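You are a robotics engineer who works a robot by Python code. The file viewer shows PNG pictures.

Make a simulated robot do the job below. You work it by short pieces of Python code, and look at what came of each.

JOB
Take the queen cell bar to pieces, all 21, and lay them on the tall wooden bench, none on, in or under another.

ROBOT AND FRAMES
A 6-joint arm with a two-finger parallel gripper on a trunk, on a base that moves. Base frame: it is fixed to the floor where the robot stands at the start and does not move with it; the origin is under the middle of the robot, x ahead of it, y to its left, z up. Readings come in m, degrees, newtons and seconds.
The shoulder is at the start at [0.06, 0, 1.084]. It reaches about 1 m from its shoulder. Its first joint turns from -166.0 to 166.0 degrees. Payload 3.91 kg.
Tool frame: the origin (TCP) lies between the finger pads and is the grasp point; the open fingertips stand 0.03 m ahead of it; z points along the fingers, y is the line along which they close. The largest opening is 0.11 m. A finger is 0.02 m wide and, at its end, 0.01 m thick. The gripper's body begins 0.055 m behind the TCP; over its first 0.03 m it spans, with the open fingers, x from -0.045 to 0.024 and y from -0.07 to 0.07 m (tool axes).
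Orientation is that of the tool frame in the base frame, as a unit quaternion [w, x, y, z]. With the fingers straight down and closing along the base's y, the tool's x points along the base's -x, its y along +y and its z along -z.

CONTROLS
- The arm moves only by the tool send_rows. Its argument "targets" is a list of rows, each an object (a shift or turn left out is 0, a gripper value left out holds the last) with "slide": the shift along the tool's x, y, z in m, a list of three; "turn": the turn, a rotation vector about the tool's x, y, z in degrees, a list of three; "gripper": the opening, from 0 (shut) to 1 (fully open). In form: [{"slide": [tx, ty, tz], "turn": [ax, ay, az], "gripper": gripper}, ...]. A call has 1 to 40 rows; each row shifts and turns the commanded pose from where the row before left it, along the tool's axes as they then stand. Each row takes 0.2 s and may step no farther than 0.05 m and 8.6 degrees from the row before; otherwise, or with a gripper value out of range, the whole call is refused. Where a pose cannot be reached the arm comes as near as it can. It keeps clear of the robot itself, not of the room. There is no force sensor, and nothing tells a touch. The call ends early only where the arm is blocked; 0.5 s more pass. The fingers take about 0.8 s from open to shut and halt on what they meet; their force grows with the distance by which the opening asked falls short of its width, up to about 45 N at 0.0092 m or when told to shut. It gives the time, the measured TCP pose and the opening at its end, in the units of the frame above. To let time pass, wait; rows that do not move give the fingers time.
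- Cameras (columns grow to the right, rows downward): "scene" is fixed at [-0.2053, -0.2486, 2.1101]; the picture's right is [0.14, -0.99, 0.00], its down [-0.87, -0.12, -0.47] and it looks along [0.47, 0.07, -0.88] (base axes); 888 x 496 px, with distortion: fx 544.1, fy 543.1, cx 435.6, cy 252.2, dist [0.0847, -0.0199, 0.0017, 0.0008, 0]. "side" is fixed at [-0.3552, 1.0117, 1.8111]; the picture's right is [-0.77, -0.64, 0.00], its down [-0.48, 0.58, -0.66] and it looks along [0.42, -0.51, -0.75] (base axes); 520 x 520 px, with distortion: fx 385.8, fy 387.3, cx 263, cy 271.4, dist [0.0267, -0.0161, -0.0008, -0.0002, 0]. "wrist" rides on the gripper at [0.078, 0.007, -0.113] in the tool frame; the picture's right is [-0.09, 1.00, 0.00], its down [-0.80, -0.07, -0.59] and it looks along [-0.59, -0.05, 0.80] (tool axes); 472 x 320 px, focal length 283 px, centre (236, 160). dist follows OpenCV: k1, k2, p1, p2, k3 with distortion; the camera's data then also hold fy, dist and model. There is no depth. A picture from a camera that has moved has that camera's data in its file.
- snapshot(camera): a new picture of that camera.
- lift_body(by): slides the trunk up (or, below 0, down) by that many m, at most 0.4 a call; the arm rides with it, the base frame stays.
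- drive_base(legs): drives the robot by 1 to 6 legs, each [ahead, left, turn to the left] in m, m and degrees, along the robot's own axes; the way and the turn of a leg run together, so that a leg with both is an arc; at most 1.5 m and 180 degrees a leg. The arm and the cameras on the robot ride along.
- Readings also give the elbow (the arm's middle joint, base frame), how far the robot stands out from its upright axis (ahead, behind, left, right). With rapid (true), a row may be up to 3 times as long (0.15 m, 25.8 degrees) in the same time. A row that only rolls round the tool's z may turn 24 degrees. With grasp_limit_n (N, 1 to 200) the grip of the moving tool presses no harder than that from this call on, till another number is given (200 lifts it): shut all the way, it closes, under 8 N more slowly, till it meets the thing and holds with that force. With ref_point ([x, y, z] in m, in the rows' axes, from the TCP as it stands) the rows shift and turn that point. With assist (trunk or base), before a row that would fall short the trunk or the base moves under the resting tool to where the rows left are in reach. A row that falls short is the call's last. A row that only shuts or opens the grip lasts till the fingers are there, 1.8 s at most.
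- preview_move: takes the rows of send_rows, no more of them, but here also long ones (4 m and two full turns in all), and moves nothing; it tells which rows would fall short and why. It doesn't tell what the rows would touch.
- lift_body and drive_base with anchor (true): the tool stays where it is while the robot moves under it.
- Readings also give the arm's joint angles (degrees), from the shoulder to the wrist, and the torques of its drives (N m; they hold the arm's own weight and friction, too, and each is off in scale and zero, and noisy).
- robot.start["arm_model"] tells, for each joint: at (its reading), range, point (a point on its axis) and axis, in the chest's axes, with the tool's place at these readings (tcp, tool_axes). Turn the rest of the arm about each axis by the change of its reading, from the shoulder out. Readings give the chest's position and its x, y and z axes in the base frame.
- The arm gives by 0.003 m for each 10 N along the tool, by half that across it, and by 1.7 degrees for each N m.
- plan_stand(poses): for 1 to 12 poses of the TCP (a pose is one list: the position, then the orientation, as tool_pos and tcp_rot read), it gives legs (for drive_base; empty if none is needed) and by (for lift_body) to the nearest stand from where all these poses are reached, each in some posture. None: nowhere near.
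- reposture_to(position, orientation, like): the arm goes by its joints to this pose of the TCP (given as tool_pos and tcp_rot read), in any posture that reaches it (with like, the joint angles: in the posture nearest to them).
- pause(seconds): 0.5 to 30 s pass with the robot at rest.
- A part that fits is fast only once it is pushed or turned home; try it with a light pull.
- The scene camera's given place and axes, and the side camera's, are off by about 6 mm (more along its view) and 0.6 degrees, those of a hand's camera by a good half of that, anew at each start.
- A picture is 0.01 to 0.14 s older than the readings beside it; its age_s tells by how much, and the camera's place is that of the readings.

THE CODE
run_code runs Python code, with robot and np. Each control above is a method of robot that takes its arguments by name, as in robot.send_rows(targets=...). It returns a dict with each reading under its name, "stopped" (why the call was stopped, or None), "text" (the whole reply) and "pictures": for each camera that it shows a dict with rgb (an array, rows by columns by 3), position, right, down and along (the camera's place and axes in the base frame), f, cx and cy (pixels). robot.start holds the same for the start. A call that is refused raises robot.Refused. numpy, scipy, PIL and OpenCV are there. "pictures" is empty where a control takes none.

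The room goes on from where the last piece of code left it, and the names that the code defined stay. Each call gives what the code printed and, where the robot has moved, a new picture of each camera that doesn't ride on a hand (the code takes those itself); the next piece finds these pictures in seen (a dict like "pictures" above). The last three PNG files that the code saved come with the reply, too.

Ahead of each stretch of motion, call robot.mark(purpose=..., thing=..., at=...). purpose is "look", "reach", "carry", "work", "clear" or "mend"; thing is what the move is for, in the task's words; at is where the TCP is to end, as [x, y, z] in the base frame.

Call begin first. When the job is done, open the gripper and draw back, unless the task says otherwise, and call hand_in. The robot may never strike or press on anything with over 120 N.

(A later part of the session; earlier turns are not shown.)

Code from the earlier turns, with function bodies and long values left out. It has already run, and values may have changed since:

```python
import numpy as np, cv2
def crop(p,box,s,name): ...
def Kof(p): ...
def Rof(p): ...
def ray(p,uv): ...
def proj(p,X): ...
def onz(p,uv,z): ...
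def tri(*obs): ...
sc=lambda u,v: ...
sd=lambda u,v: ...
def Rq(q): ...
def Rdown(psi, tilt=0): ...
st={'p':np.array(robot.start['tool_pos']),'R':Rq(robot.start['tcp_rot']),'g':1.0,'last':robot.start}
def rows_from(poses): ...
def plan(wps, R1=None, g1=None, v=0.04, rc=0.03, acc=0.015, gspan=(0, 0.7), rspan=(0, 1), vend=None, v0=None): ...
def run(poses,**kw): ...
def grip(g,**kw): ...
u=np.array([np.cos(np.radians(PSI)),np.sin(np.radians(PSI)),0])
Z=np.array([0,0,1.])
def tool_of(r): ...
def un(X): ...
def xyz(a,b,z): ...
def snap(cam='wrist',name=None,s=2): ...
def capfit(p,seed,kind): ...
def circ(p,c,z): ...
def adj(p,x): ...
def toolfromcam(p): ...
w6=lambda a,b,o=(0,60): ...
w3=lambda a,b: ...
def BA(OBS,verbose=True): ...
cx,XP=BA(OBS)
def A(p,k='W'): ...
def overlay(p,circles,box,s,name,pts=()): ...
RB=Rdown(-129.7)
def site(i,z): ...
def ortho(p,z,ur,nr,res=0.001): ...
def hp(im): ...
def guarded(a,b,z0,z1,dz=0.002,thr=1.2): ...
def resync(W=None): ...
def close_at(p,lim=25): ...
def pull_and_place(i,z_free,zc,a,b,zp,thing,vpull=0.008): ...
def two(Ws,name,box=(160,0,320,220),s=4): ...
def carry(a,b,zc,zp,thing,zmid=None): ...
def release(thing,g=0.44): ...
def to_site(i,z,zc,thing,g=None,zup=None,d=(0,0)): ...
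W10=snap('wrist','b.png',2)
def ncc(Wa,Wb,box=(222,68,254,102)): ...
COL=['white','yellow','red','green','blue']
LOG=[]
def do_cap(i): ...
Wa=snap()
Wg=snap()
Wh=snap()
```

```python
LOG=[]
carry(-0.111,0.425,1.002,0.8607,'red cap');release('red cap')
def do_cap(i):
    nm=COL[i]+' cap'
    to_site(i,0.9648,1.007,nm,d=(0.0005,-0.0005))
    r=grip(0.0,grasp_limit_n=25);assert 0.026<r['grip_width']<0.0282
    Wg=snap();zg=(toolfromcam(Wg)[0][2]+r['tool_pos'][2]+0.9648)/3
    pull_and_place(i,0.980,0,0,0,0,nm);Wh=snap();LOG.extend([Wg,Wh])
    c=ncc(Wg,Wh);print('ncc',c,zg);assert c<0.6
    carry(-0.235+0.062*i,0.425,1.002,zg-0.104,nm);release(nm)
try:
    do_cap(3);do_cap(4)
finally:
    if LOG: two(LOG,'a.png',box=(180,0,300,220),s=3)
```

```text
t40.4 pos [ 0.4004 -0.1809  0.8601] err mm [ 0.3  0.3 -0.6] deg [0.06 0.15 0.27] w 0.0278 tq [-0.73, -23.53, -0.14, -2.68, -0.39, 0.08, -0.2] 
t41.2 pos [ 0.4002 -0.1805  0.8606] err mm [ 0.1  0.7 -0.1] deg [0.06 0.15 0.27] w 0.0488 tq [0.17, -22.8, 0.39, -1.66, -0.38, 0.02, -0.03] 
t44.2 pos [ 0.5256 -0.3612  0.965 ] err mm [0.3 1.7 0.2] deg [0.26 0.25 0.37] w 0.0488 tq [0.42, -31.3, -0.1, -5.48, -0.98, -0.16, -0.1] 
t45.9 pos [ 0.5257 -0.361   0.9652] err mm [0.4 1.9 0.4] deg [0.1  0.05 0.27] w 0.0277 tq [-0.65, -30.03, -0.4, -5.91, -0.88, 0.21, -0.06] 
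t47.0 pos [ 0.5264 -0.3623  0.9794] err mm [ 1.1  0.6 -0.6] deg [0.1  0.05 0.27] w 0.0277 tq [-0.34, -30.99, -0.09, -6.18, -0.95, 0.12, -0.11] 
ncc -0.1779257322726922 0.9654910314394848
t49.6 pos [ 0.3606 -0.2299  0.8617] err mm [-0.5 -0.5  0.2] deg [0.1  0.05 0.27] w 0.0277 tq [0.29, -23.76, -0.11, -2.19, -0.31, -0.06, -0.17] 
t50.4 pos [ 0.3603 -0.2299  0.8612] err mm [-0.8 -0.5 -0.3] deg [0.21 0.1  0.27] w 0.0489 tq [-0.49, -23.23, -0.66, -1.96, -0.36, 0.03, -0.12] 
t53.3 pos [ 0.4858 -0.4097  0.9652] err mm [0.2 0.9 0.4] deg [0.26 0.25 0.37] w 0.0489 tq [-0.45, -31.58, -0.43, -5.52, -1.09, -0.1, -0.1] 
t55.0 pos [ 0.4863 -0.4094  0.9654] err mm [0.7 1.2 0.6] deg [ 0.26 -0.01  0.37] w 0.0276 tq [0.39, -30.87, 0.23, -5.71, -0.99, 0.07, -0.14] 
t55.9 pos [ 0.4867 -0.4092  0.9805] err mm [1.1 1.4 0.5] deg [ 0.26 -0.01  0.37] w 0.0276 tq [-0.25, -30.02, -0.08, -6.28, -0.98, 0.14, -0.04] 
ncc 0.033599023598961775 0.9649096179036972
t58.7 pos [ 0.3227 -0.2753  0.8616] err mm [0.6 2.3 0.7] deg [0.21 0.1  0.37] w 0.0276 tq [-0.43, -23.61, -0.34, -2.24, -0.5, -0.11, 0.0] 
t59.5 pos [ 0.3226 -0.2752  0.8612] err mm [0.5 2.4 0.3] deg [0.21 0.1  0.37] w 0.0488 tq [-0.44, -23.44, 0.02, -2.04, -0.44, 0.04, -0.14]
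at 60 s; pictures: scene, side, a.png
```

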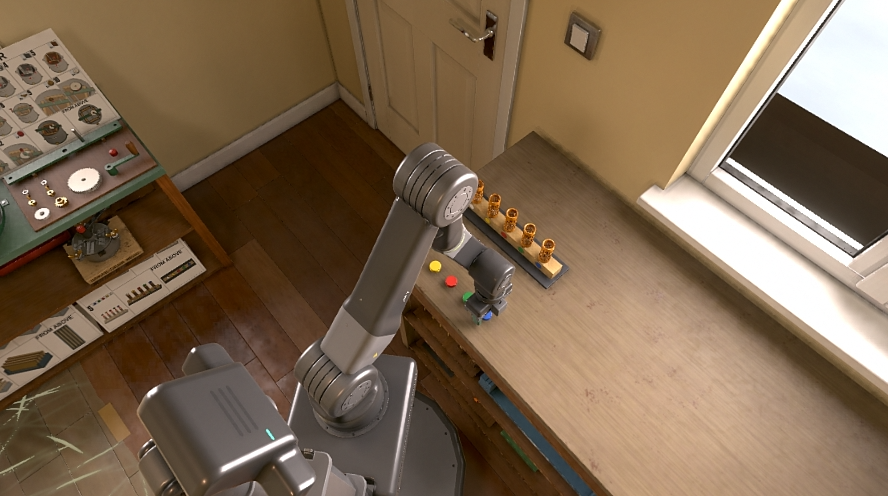

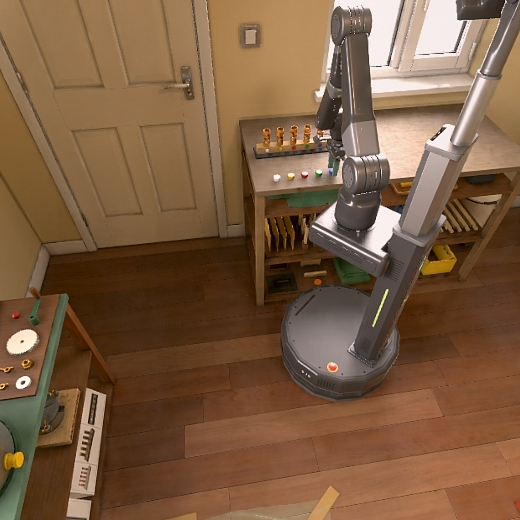

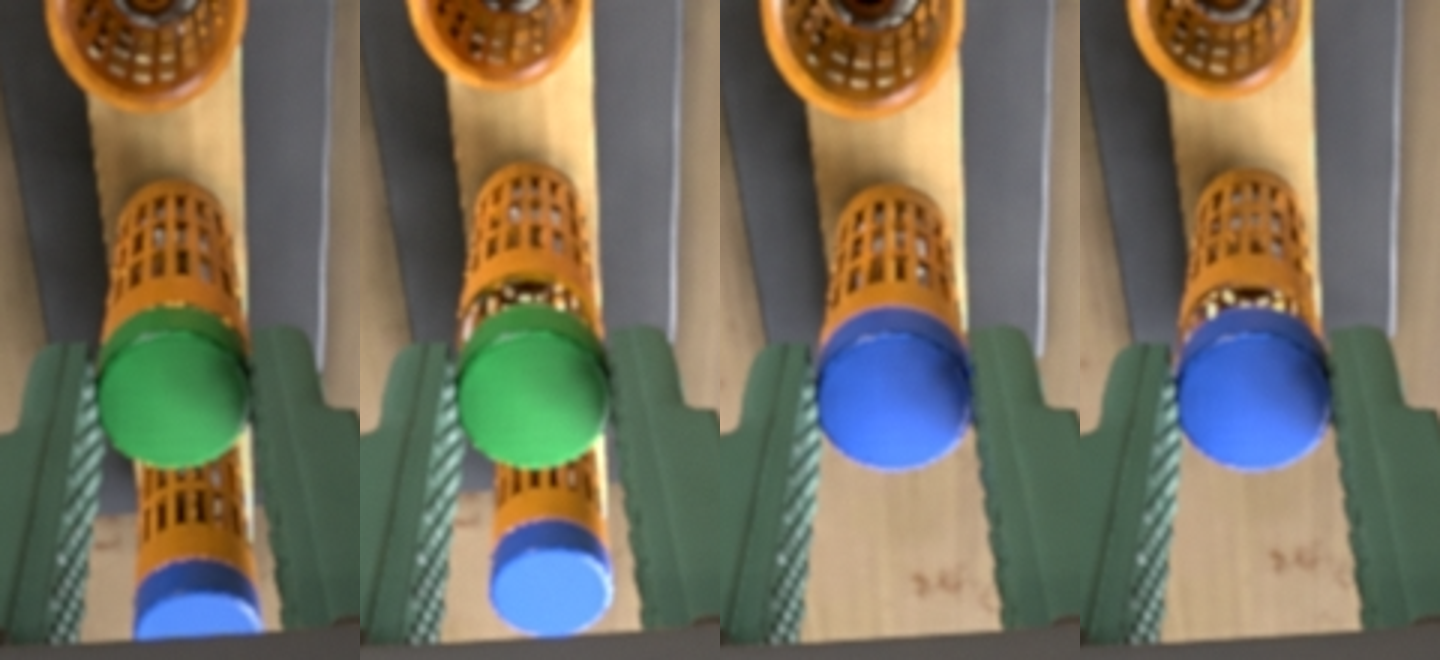

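```python
LOG=[]
nm='cage at the blue mark'
to_site(4,0.940,1.0,nm,d=(0.001,-0.0003))
Wa=snap()
r=grip(0.0,grasp_limit_n=20)
Wg=snap()
robot.mark(purpose='work',thing=nm+', lifted off',at=list(site(4,1.01)))
p=st['p'].copy();p[2]=1.008
r=run(plan([p],v=0.018,acc=0.004,v0=0.003,vend=0.008))
Wh=snap()
two([Wa,Wg,Wh],'a.png',box=(180,0,300,220),s=4)
crop(snap('side'),(250,90,350,165),11,'b.png')
crop(snap('scene'),(480,190,590,300),9,'c.png')
```

```text
t62.6 pos [ 0.4851 -0.4105  0.9403] err mm [-0.4  0.6  0.3] deg [0.21 0.1  0.37] w 0.0488 tq [0.13, -31.1, 0.39, -5.84, -0.97, -0.14, -0.02] 
t64.3 pos [ 0.4846 -0.4104  0.9408] err mm [-0.9  0.7  0.8] deg [ 0.26 -0.01  0.37] w 0.029 tq [-0.18, -30.44, -0.27, -5.22, -0.95, 0.03, -0.07] 
t66.2 pos [ 0.4862 -0.4098  1.0082] err mm [0.7 1.3 0.2] deg [0.21 0.1  0.37] w 0.029 tq [0.05, -29.93, -0.11, -6.22, -0.91, -0.05, -0.18]
at 66 s; pictures: scene, side, a.png, b.png, c.png
```

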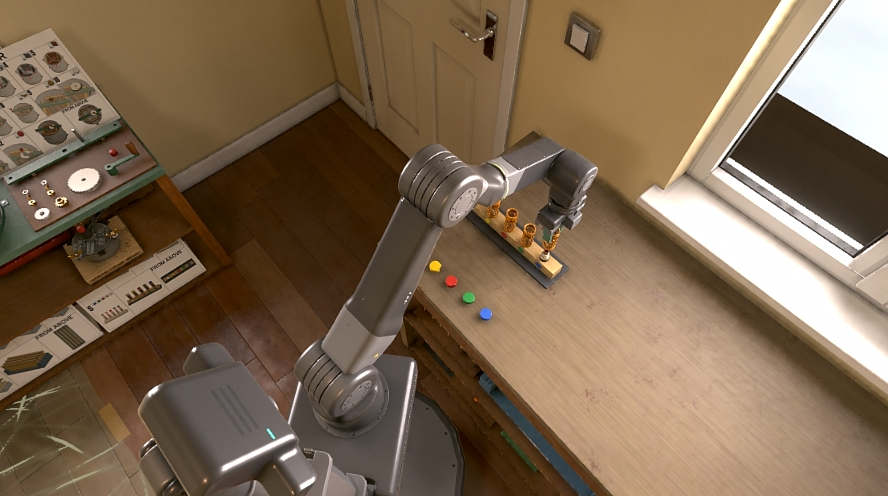

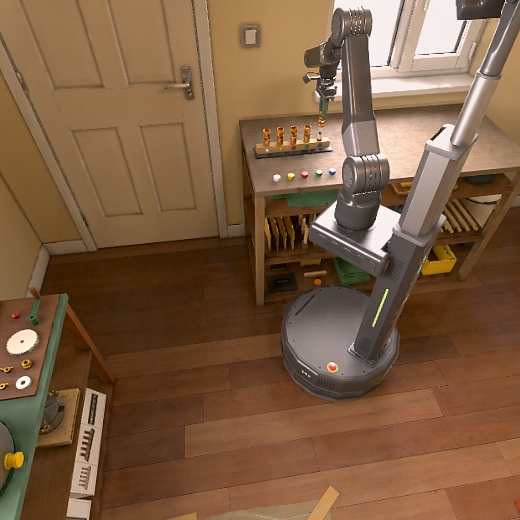

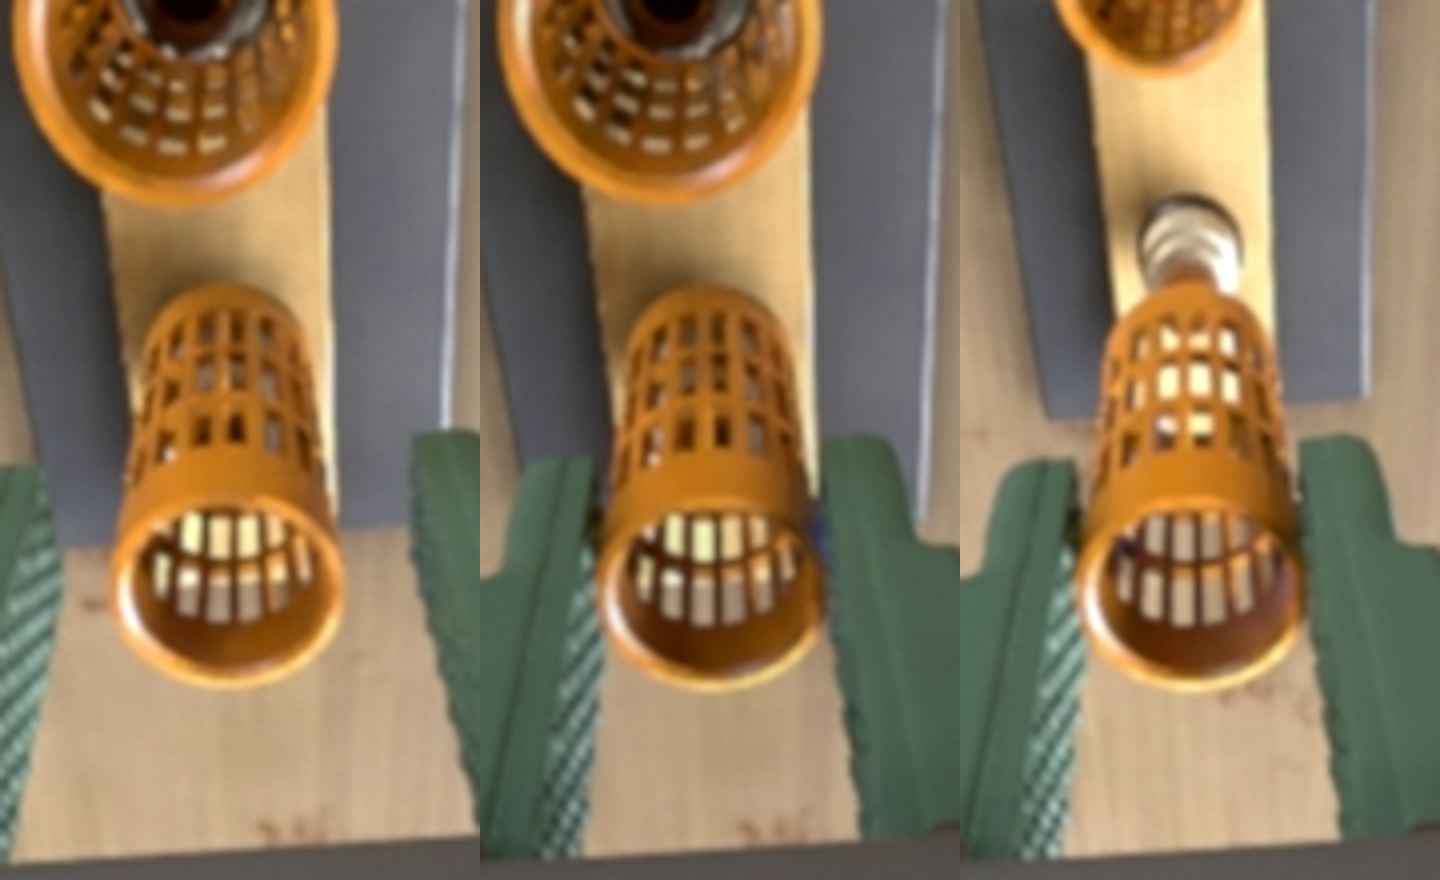

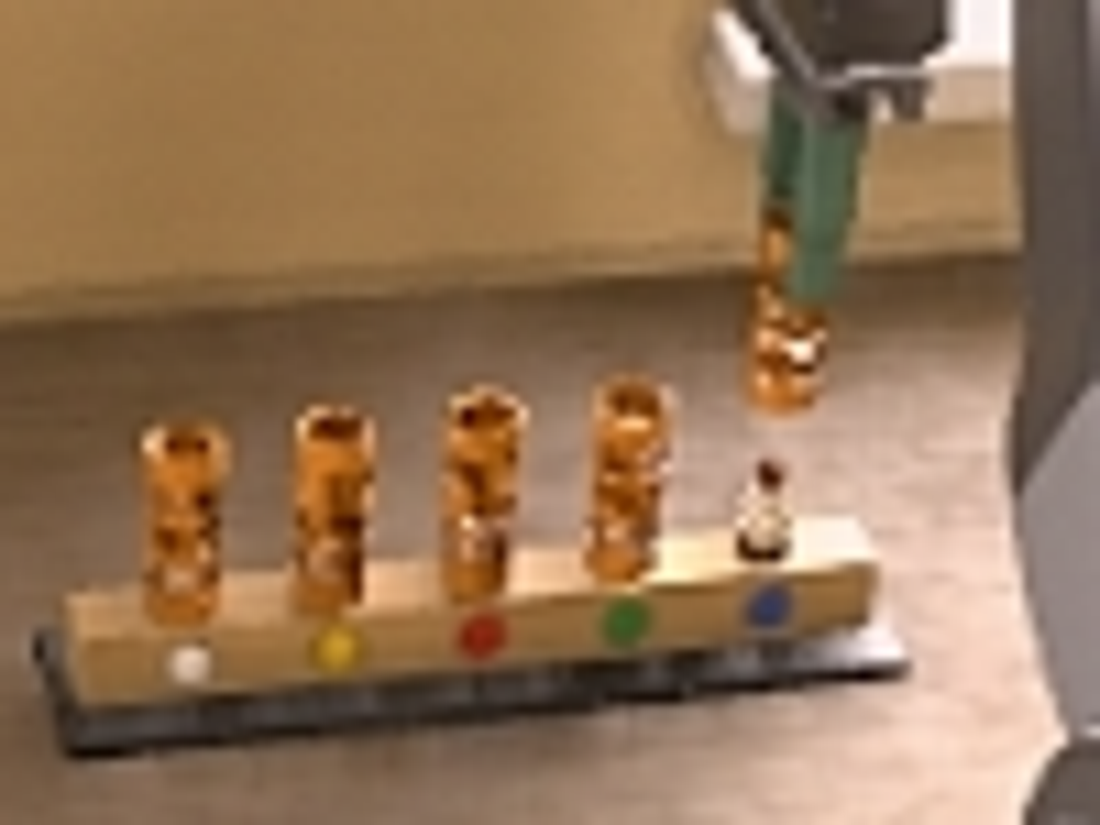

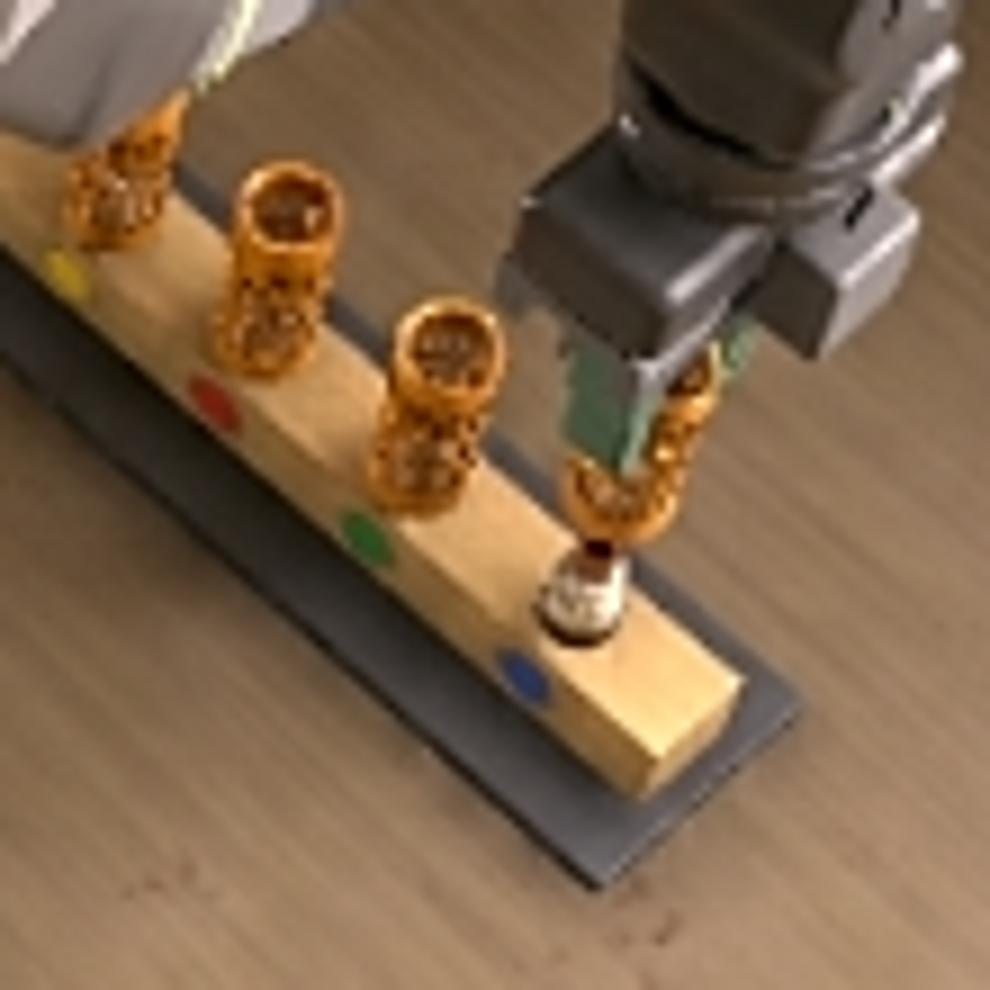

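```python
robot.mark(purpose='carry',thing=nm,at=list(xyz(0.013,0.75,0.906)))
r=run(plan([xyz(0.0135,0.69,1.008),xyz(0.013,0.75,0.975),xyz(0.013,0.75,0.909)],v=0.035,rc=0.04,vend=0.002,acc=0.01))
def feel(zmin,dz=0.002,thr=1.6):
    t0=st['last']['joint torques'];
    while st['p'][2]>zmin+1e-6:
        r=run([(st['p']-dz*Z,st['R'],None)]);t=r['joint torques']
        if (t[1]-t0[1])+(t[3]-t0[3])>thr: print('touch at',st['p'][2]);break
feel(0.901,thr=2.2)
Wk=snap('wrist','a.png',2)
```

```text
t68.3 pos [ 0.5739 -0.4793  0.9085] err mm [-0.8  2.8 -0.5] deg [0.21 0.1  0.37] w 0.029 tq [-0.28, -38.12, -0.1, -6.53, -1.04, 0.1, 0.0] 
t68.8 pos [ 0.5747 -0.4814  0.9049] err mm [ 0.   0.7 -2.1] deg [0.21 0.1  0.37] w 0.029 tq [-0.03, -37.08, -0.13, -6.61, -1.08, -0.09, -0.15] 
t69.3 pos [ 0.5728 -0.4795  0.9034] err mm [-1.9  2.6 -1.6] deg [0.21 0.1  0.37] w 0.029 tq [-0.3, -36.89, -0.18, -6.13, -1.11, -0.08, -0.12] 
t69.8 pos [ 0.5751 -0.4802  0.9016] err mm [ 0.4  1.9 -1.4] deg [0.21 0.1  0.37] w 0.029 tq [-0.27, -38.39, -0.3, -6.09, -1.0, -0.11, -0.11] 
t70.5 pos [ 0.5755 -0.4798  0.8995] err mm [ 0.8  2.3 -1.5] deg [0.21 0.1  0.37] w 0.029 tq [-0.55, -38.33, 0.25, -5.66, -1.03, -0.05, -0.16]
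at 70 s; pictures: scene, side, a.png
```

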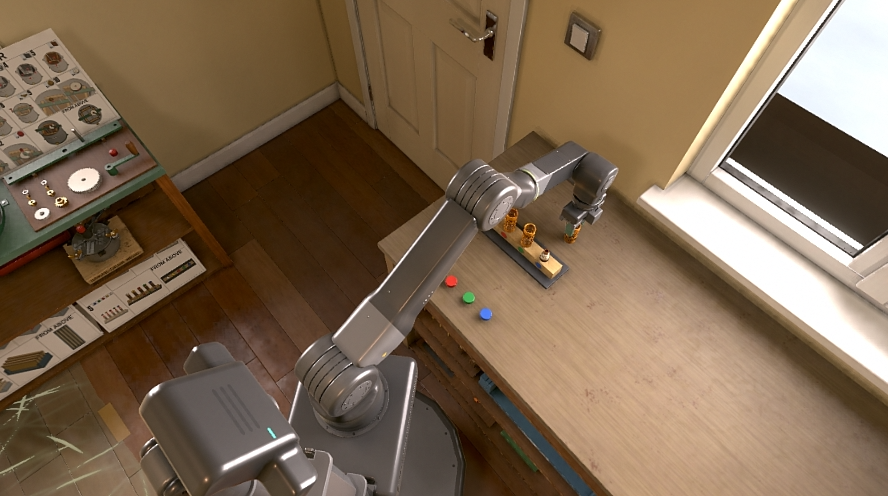

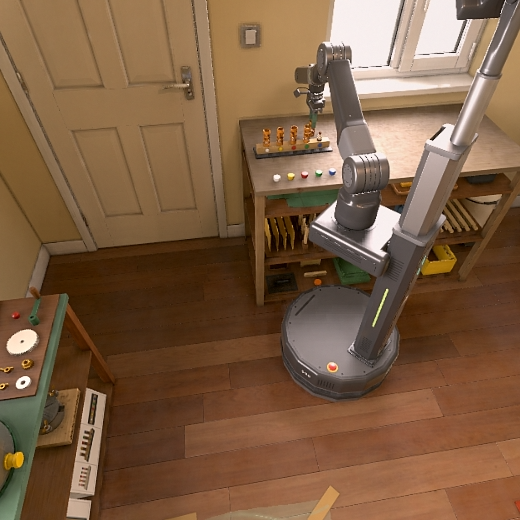

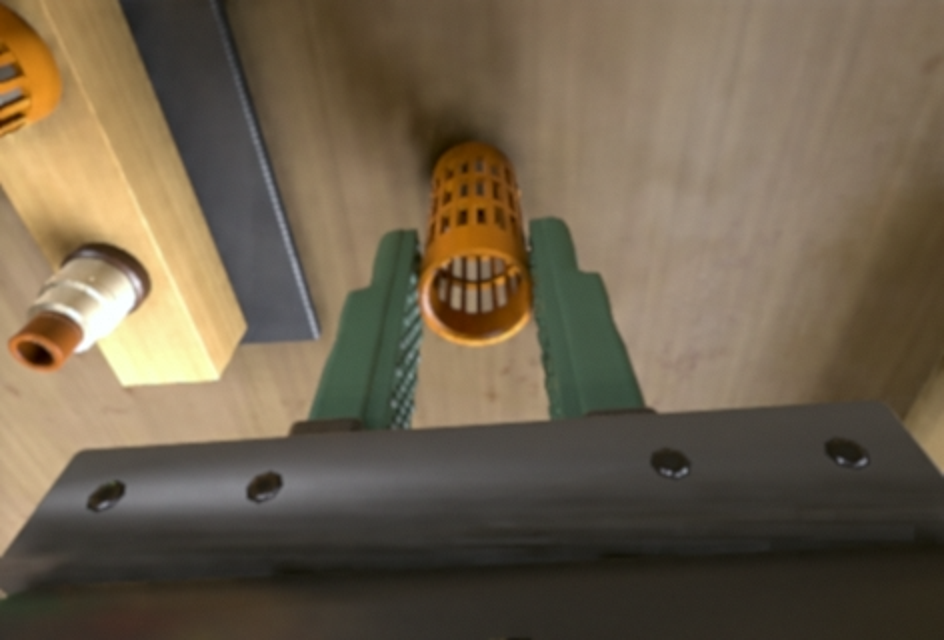

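```python
two([Wh,Wk],'a.png',box=(180,40,300,200),s=5)
zs=np.arange(0.808,0.83,0.001)
for Wa_ in (Wh,Wg):
    sc_=[]
    for z in zs:
        a=hp(ortho(A(Wa_),z,(-0.04,0.03),(0.78,0.85)));b=hp(ortho(A(Wk),z,(-0.04,0.03),(0.78,0.85)))
        sc_.append(np.corrcoef(a.ravel(),b.ravel())[0,1])
    print(zs[np.argmax(sc_)],np.round(sc_,2))
print(un(toolfromcam(Wk)[0]))
s4=lambda z:site(4,z)
overlay(A(Wk),[(s4(0.855),0.012),(s4(0.861),0.012),(s4(0.885),0.009),(s4(0.9),0.0065)],(0,100,130,200),9,'b.png',pts=[XP['barTopBR'],XP['barTopFR']])
t=toolfromcam(Wk)[0]
overlay(A(Wk),[(np.r_[t[:2],0.82],0.015),(np.r_[t[:2],0.89],0.015)],(190,50,290,190),7,'c.png')
```

```text
0.8290000000000001 [0.   0.   0.   0.   0.   0.   0.   0.   0.   0.   0.   0.   0.   0.   0.   0.   0.   0.   0.01 0.01 0.01 0.01]
0.8260000000000001 [-0.   -0.   -0.   -0.   -0.   -0.    0.    0.    0.    0.    0.    0.    0.    0.01  0.01  0.01  0.01  0.01  0.01  0.01  0.01  0.01]
[0.0106 0.749  0.9   ]
at 70 s; pictures: a.png, b.png, c.png
```

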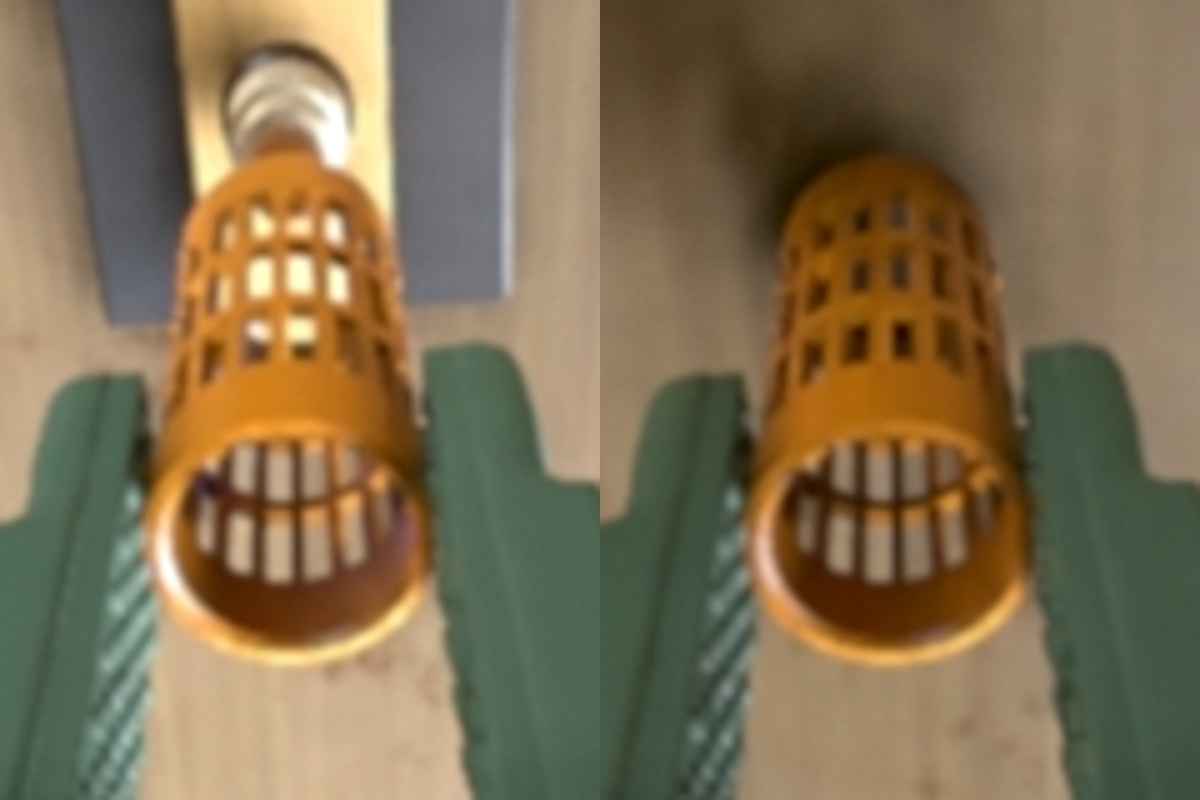

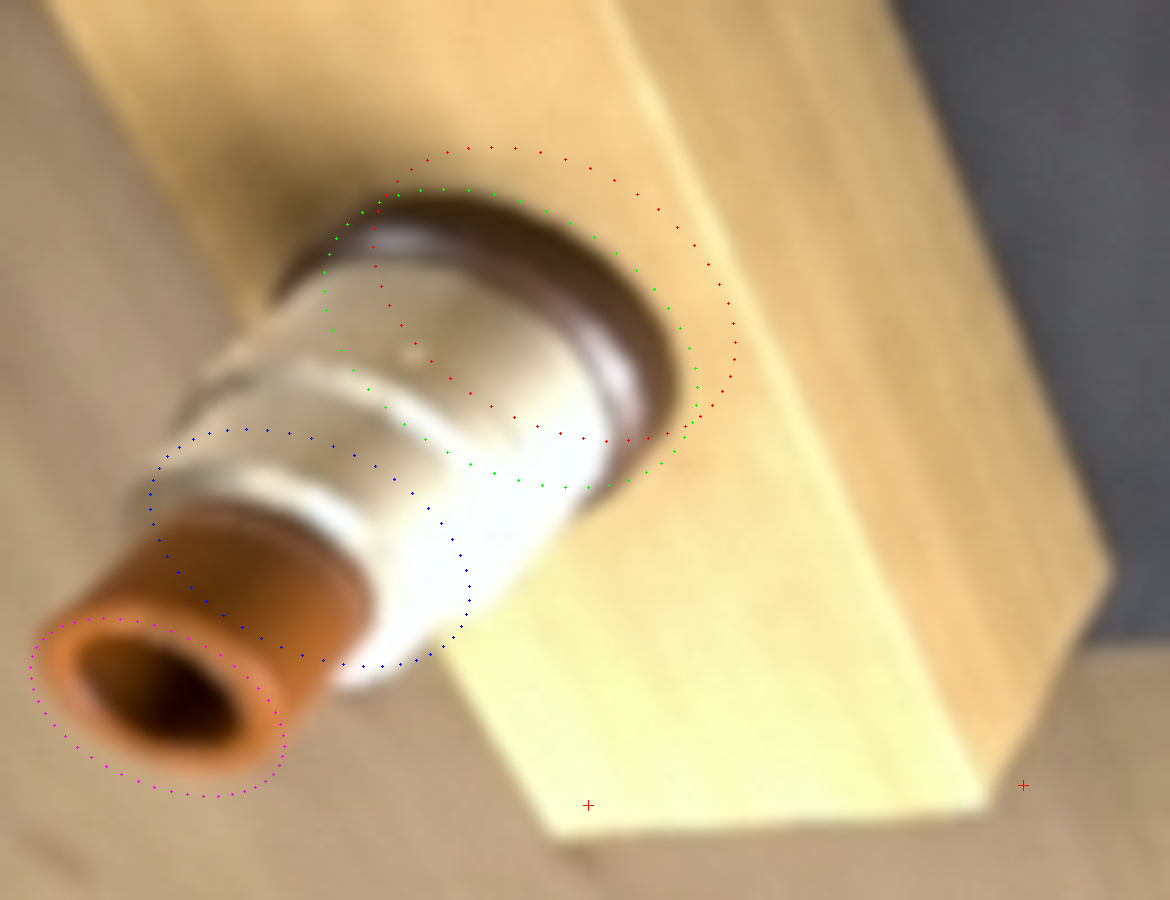

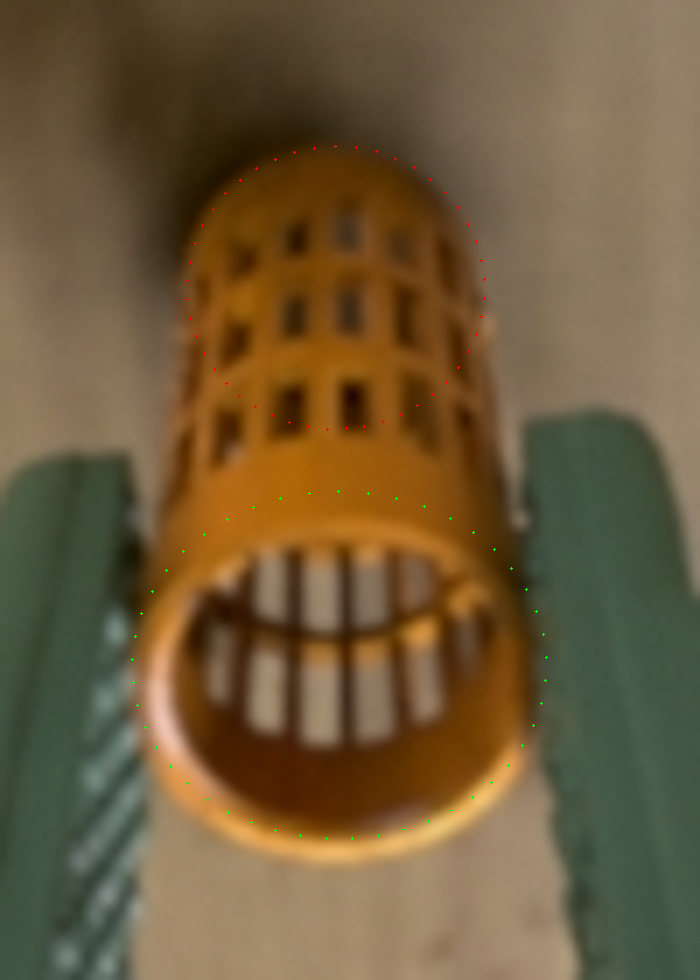

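```python
feel(0.8975,dz=0.0018,thr=1.5)
Wk2=snap()
two([Wk,Wk2],'a.png',box=(180,40,300,200),s=5)
```

```text
t70.9 pos [ 0.5753 -0.4798  0.8994] err mm [0.6 2.3 0.2] deg [ 0.26 -0.01  0.37] w 0.029 tq [-0.36, -33.78, 0.22, -6.18, -0.9, -0.14, -0.12] 
touch at 0.8992
at 71 s; pictures: scene, side, a.png
```

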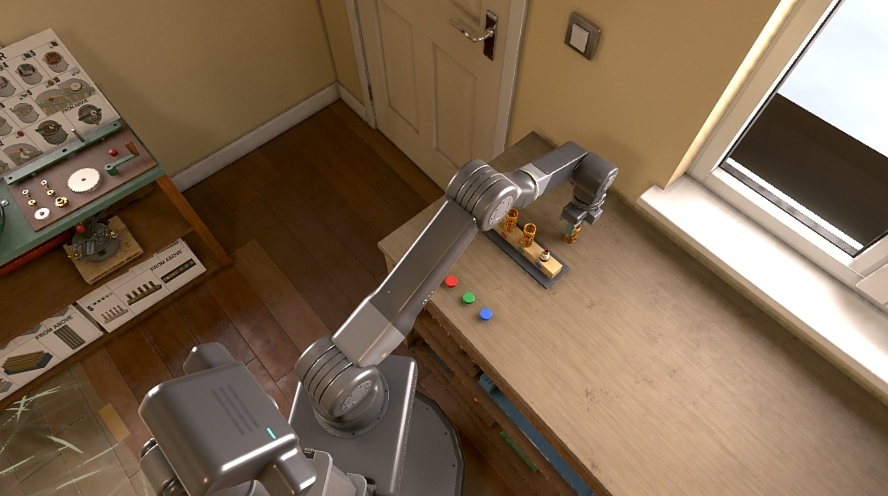

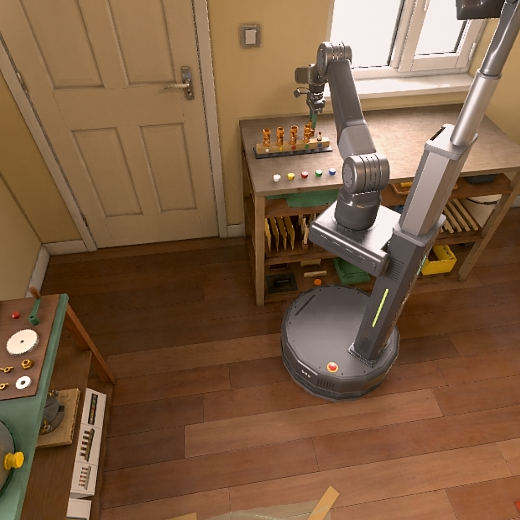

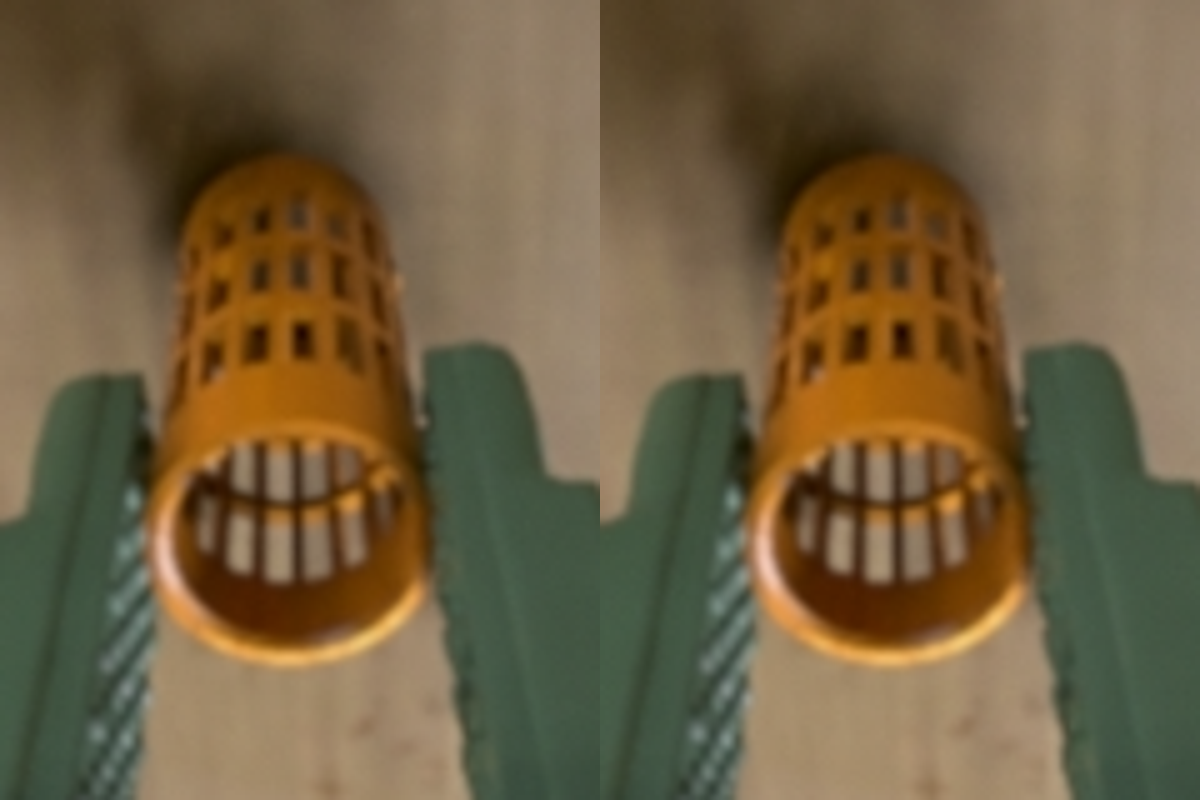

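```python
release(nm)
Wrel=snap()
LOG=[];VIEW={4:Wk}
def do_cage(i):
    nm='cage at the %s mark'%COL[i]
    to_site(i,0.940,0.99,nm,zup=0.985,d=(0.001,-0.0003))
    Wa=snap()
    r=grip(0.0,grasp_limit_n=20);assert 0.027<r['grip_width']<0.031
    Wg=snap();zg=(toolfromcam(Wg)[0][2]+r['tool_pos'][2]+0.940)/3
    a=-0.235+0.062*i;zp=zg-0.0398
    robot.mark(purpose='carry',thing=nm,at=list(xyz(a,0.75,zp)))
    p=st['p'].copy();p1=p.copy();p1[2]=0.955;p2=p.copy();p2[2]=1.02
    ps=plan([p2,xyz(a,0.75,1.0),xyz(a,0.75,zp)],v=0.03,rc=0.03,acc=0.007,v0=0.002,vend=0.0015)
    r=run(ps)
    W=snap();VIEW[i]=W
    release(nm);LOG.extend([Wa,snap()])
try:
    do_cage(3);do_cage(2)
finally:
    two([Wrel]+LOG,'a.png',box=(180,0,300,220),s=3)
    two([VIEW[k] for k in VIEW if k!=4],'b.png',box=(0,0,300,220),s=3)
```

```text
t71.7 pos [ 0.5753 -0.4807  0.8969] err mm [ 0.6  1.4 -2.3] deg [0.36 0.04 0.37] w 0.0484 tq [-0.36, -38.73, 0.1, -6.47, -1.11, -0.09, -0.11] 
t74.1 pos [ 0.5244 -0.3635  0.9414] err mm [-0.7 -0.1  1.4] deg [ 0.26 -0.01  0.37] w 0.0484 tq [-0.37, -30.92, 0.08, -6.02, -0.9, -0.21, -0.13] 
t75.7 pos [ 0.5251 -0.3626  0.9416] err mm [0.  0.8 1.6] deg [0.06 0.41 0.37] w 0.0285 tq [0.39, -30.76, 0.05, -5.68, -1.01, 0.17, -0.16] 
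t78.5 pos [ 0.6145 -0.4321  0.9004] err mm [ 0.8  1.8 -0.8] deg [0.06 0.41 0.37] w 0.0285 tq [-0.58, -35.08, 0.16, -5.96, -0.62, -0.14, -0.1] 
t79.3 pos [ 0.6136 -0.433   0.9004] err mm [-0.1  0.9 -0.8] deg [0.11 0.3  0.37] w 0.0487 tq [-0.18, -38.42, -0.14, -6.04, -1.11, -0.02, -0.09] 
t81.7 pos [ 0.5653 -0.314   0.94  ] err mm [0.6 1.8 0. ] deg [0.11 0.3  0.37] w 0.0487 tq [-0.6, -30.58, -0.58, -5.51, -0.89, -0.11, -0.08] 
t83.3 pos [ 0.5653 -0.3141  0.94  ] err mm [0.6 1.7 0. ] deg [0.21 0.1  0.37] w 0.0287 tq [0.54, -30.83, -0.44, -5.87, -0.86, 0.23, -0.15] 
t86.3 pos [ 0.6527 -0.3845  0.9005] err mm [-0.   1.2  0.1] deg [0.21 0.1  0.37] w 0.0287 tq [0.11, -36.23, -0.15, -6.39, -0.98, 0.08, -0.03] 
t87.5 pos [ 0.6525 -0.3847  0.9003] err mm [-0.2  1.  -0.1] deg [0.31 0.15 0.37] w 0.0487 tq [-0.17, -37.92, -0.43, -6.55, -1.05, 0.07, -0.02]
at 88 s; pictures: scene, side, a.png, b.png
```

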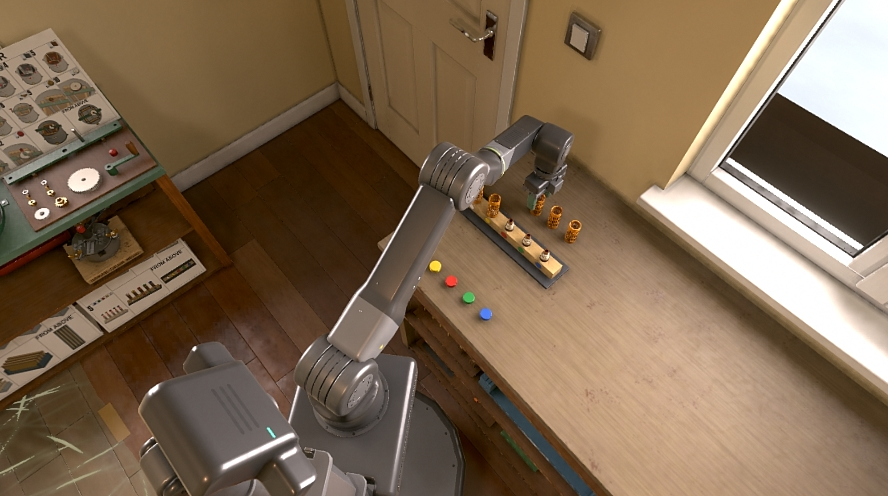

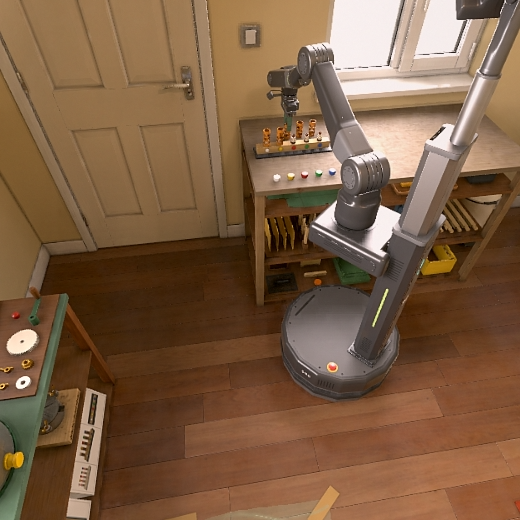

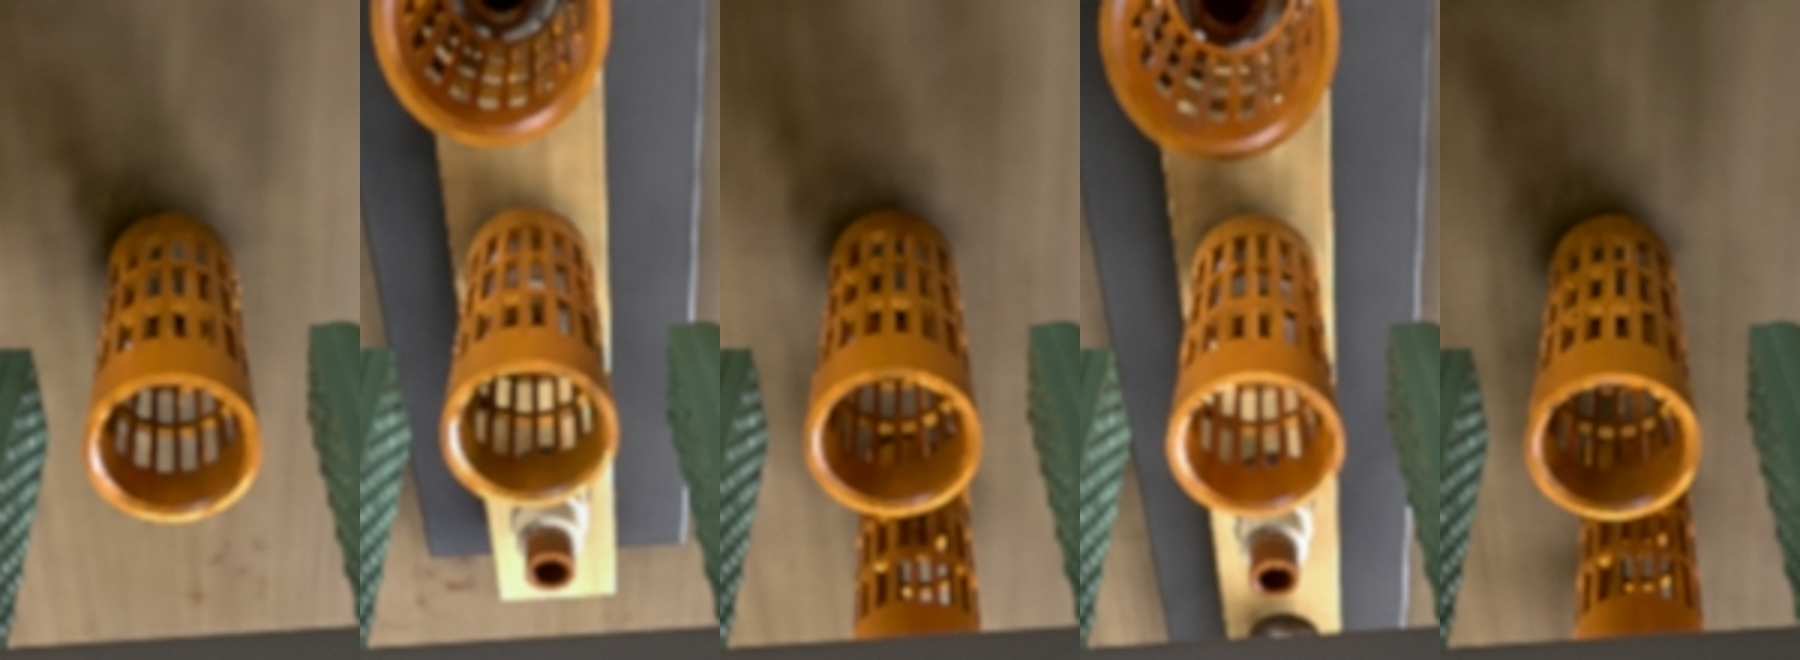

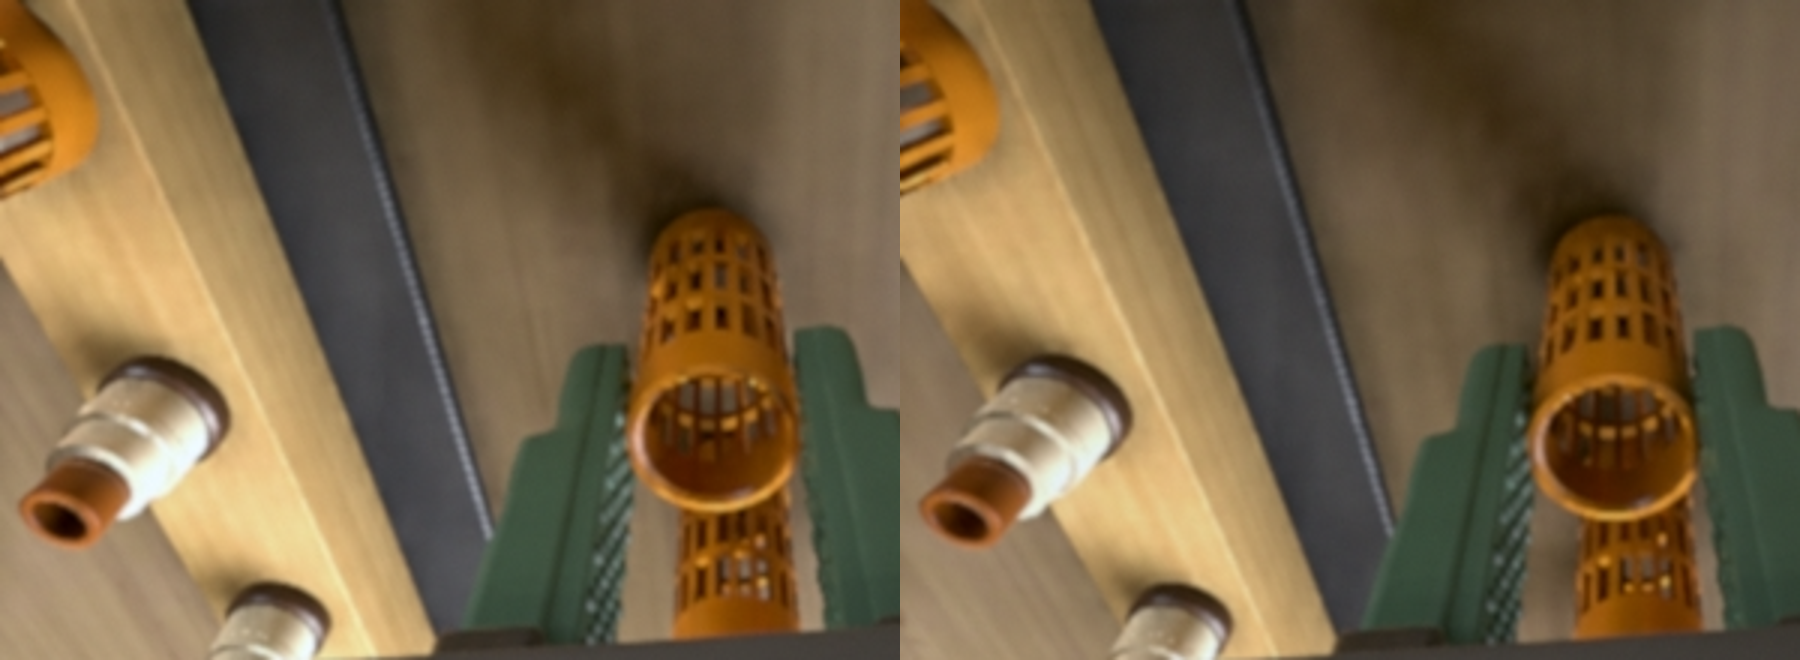

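```python
LOG=[]
try:
    do_cage(1);do_cage(0)
finally:
    two(LOG,'a.png',box=(180,0,300,220),s=3)
    crop(VIEW[0],(0,0,300,230),4,'b.png')
```

```text
t90.0 pos [ 0.6044 -0.268   0.9383] err mm [ 0.   0.1 -1.7] deg [0.31 0.15 0.37] w 0.0487 tq [-0.18, -31.8, -0.66, -5.59, -0.97, -0.14, -0.17] 
t91.5 pos [ 0.6046 -0.2683  0.9383] err mm [ 0.2 -0.2 -1.7] deg [ 0.15 -0.06  0.37] w 0.0286 tq [0.04, -33.11, 0.04, -5.72, -0.7, 0.14, -0.17] 
t94.6 pos [ 0.6925 -0.3372  0.8988] err mm [ 0.8  0.3 -0.7] deg [ 0.15 -0.06  0.37] w 0.0286 tq [-0.49, -38.55, 0.01, -6.66, -1.03, 0.07, -0.08] 
t95.1 pos [ 0.6923 -0.3371  0.8989] err mm [ 0.6  0.4 -0.6] deg [0.21 0.1  0.37] w 0.0487 tq [-0.43, -37.81, -0.04, -6.4, -1.08, -0.1, -0.08] 
t97.5 pos [ 0.6429 -0.2191  0.9399] err mm [-1.1  1.3 -0.1] deg [0.21 0.1  0.37] w 0.0487 tq [0.04, -32.9, -0.46, -5.95, -0.9, -0.03, -0.17] 
t99.2 pos [ 0.6433 -0.2194  0.9399] err mm [-0.7  1.  -0.1] deg [-0.05  0.1   0.37] w 0.0289 tq [-0.81, -33.53, -0.04, -4.91, -0.97, 0.17, -0.08] 
t102.2 pos [ 0.7313 -0.2875  0.9007] err mm [0.6 1.9 0.6] deg [-0.05  0.1   0.37] w 0.0289 tq [-0.47, -38.83, -0.3, -6.48, -1.15, 0.0, -0.14] 
t103.0 pos [ 0.7312 -0.2875  0.9006] err mm [0.5 1.9 0.5] deg [0.06 0.15 0.37] w 0.0487 tq [0.03, -39.18, -0.77, -6.72, -1.15, -0.01, -0.09]
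at 103 s; pictures: scene, side, a.png, b.png
```

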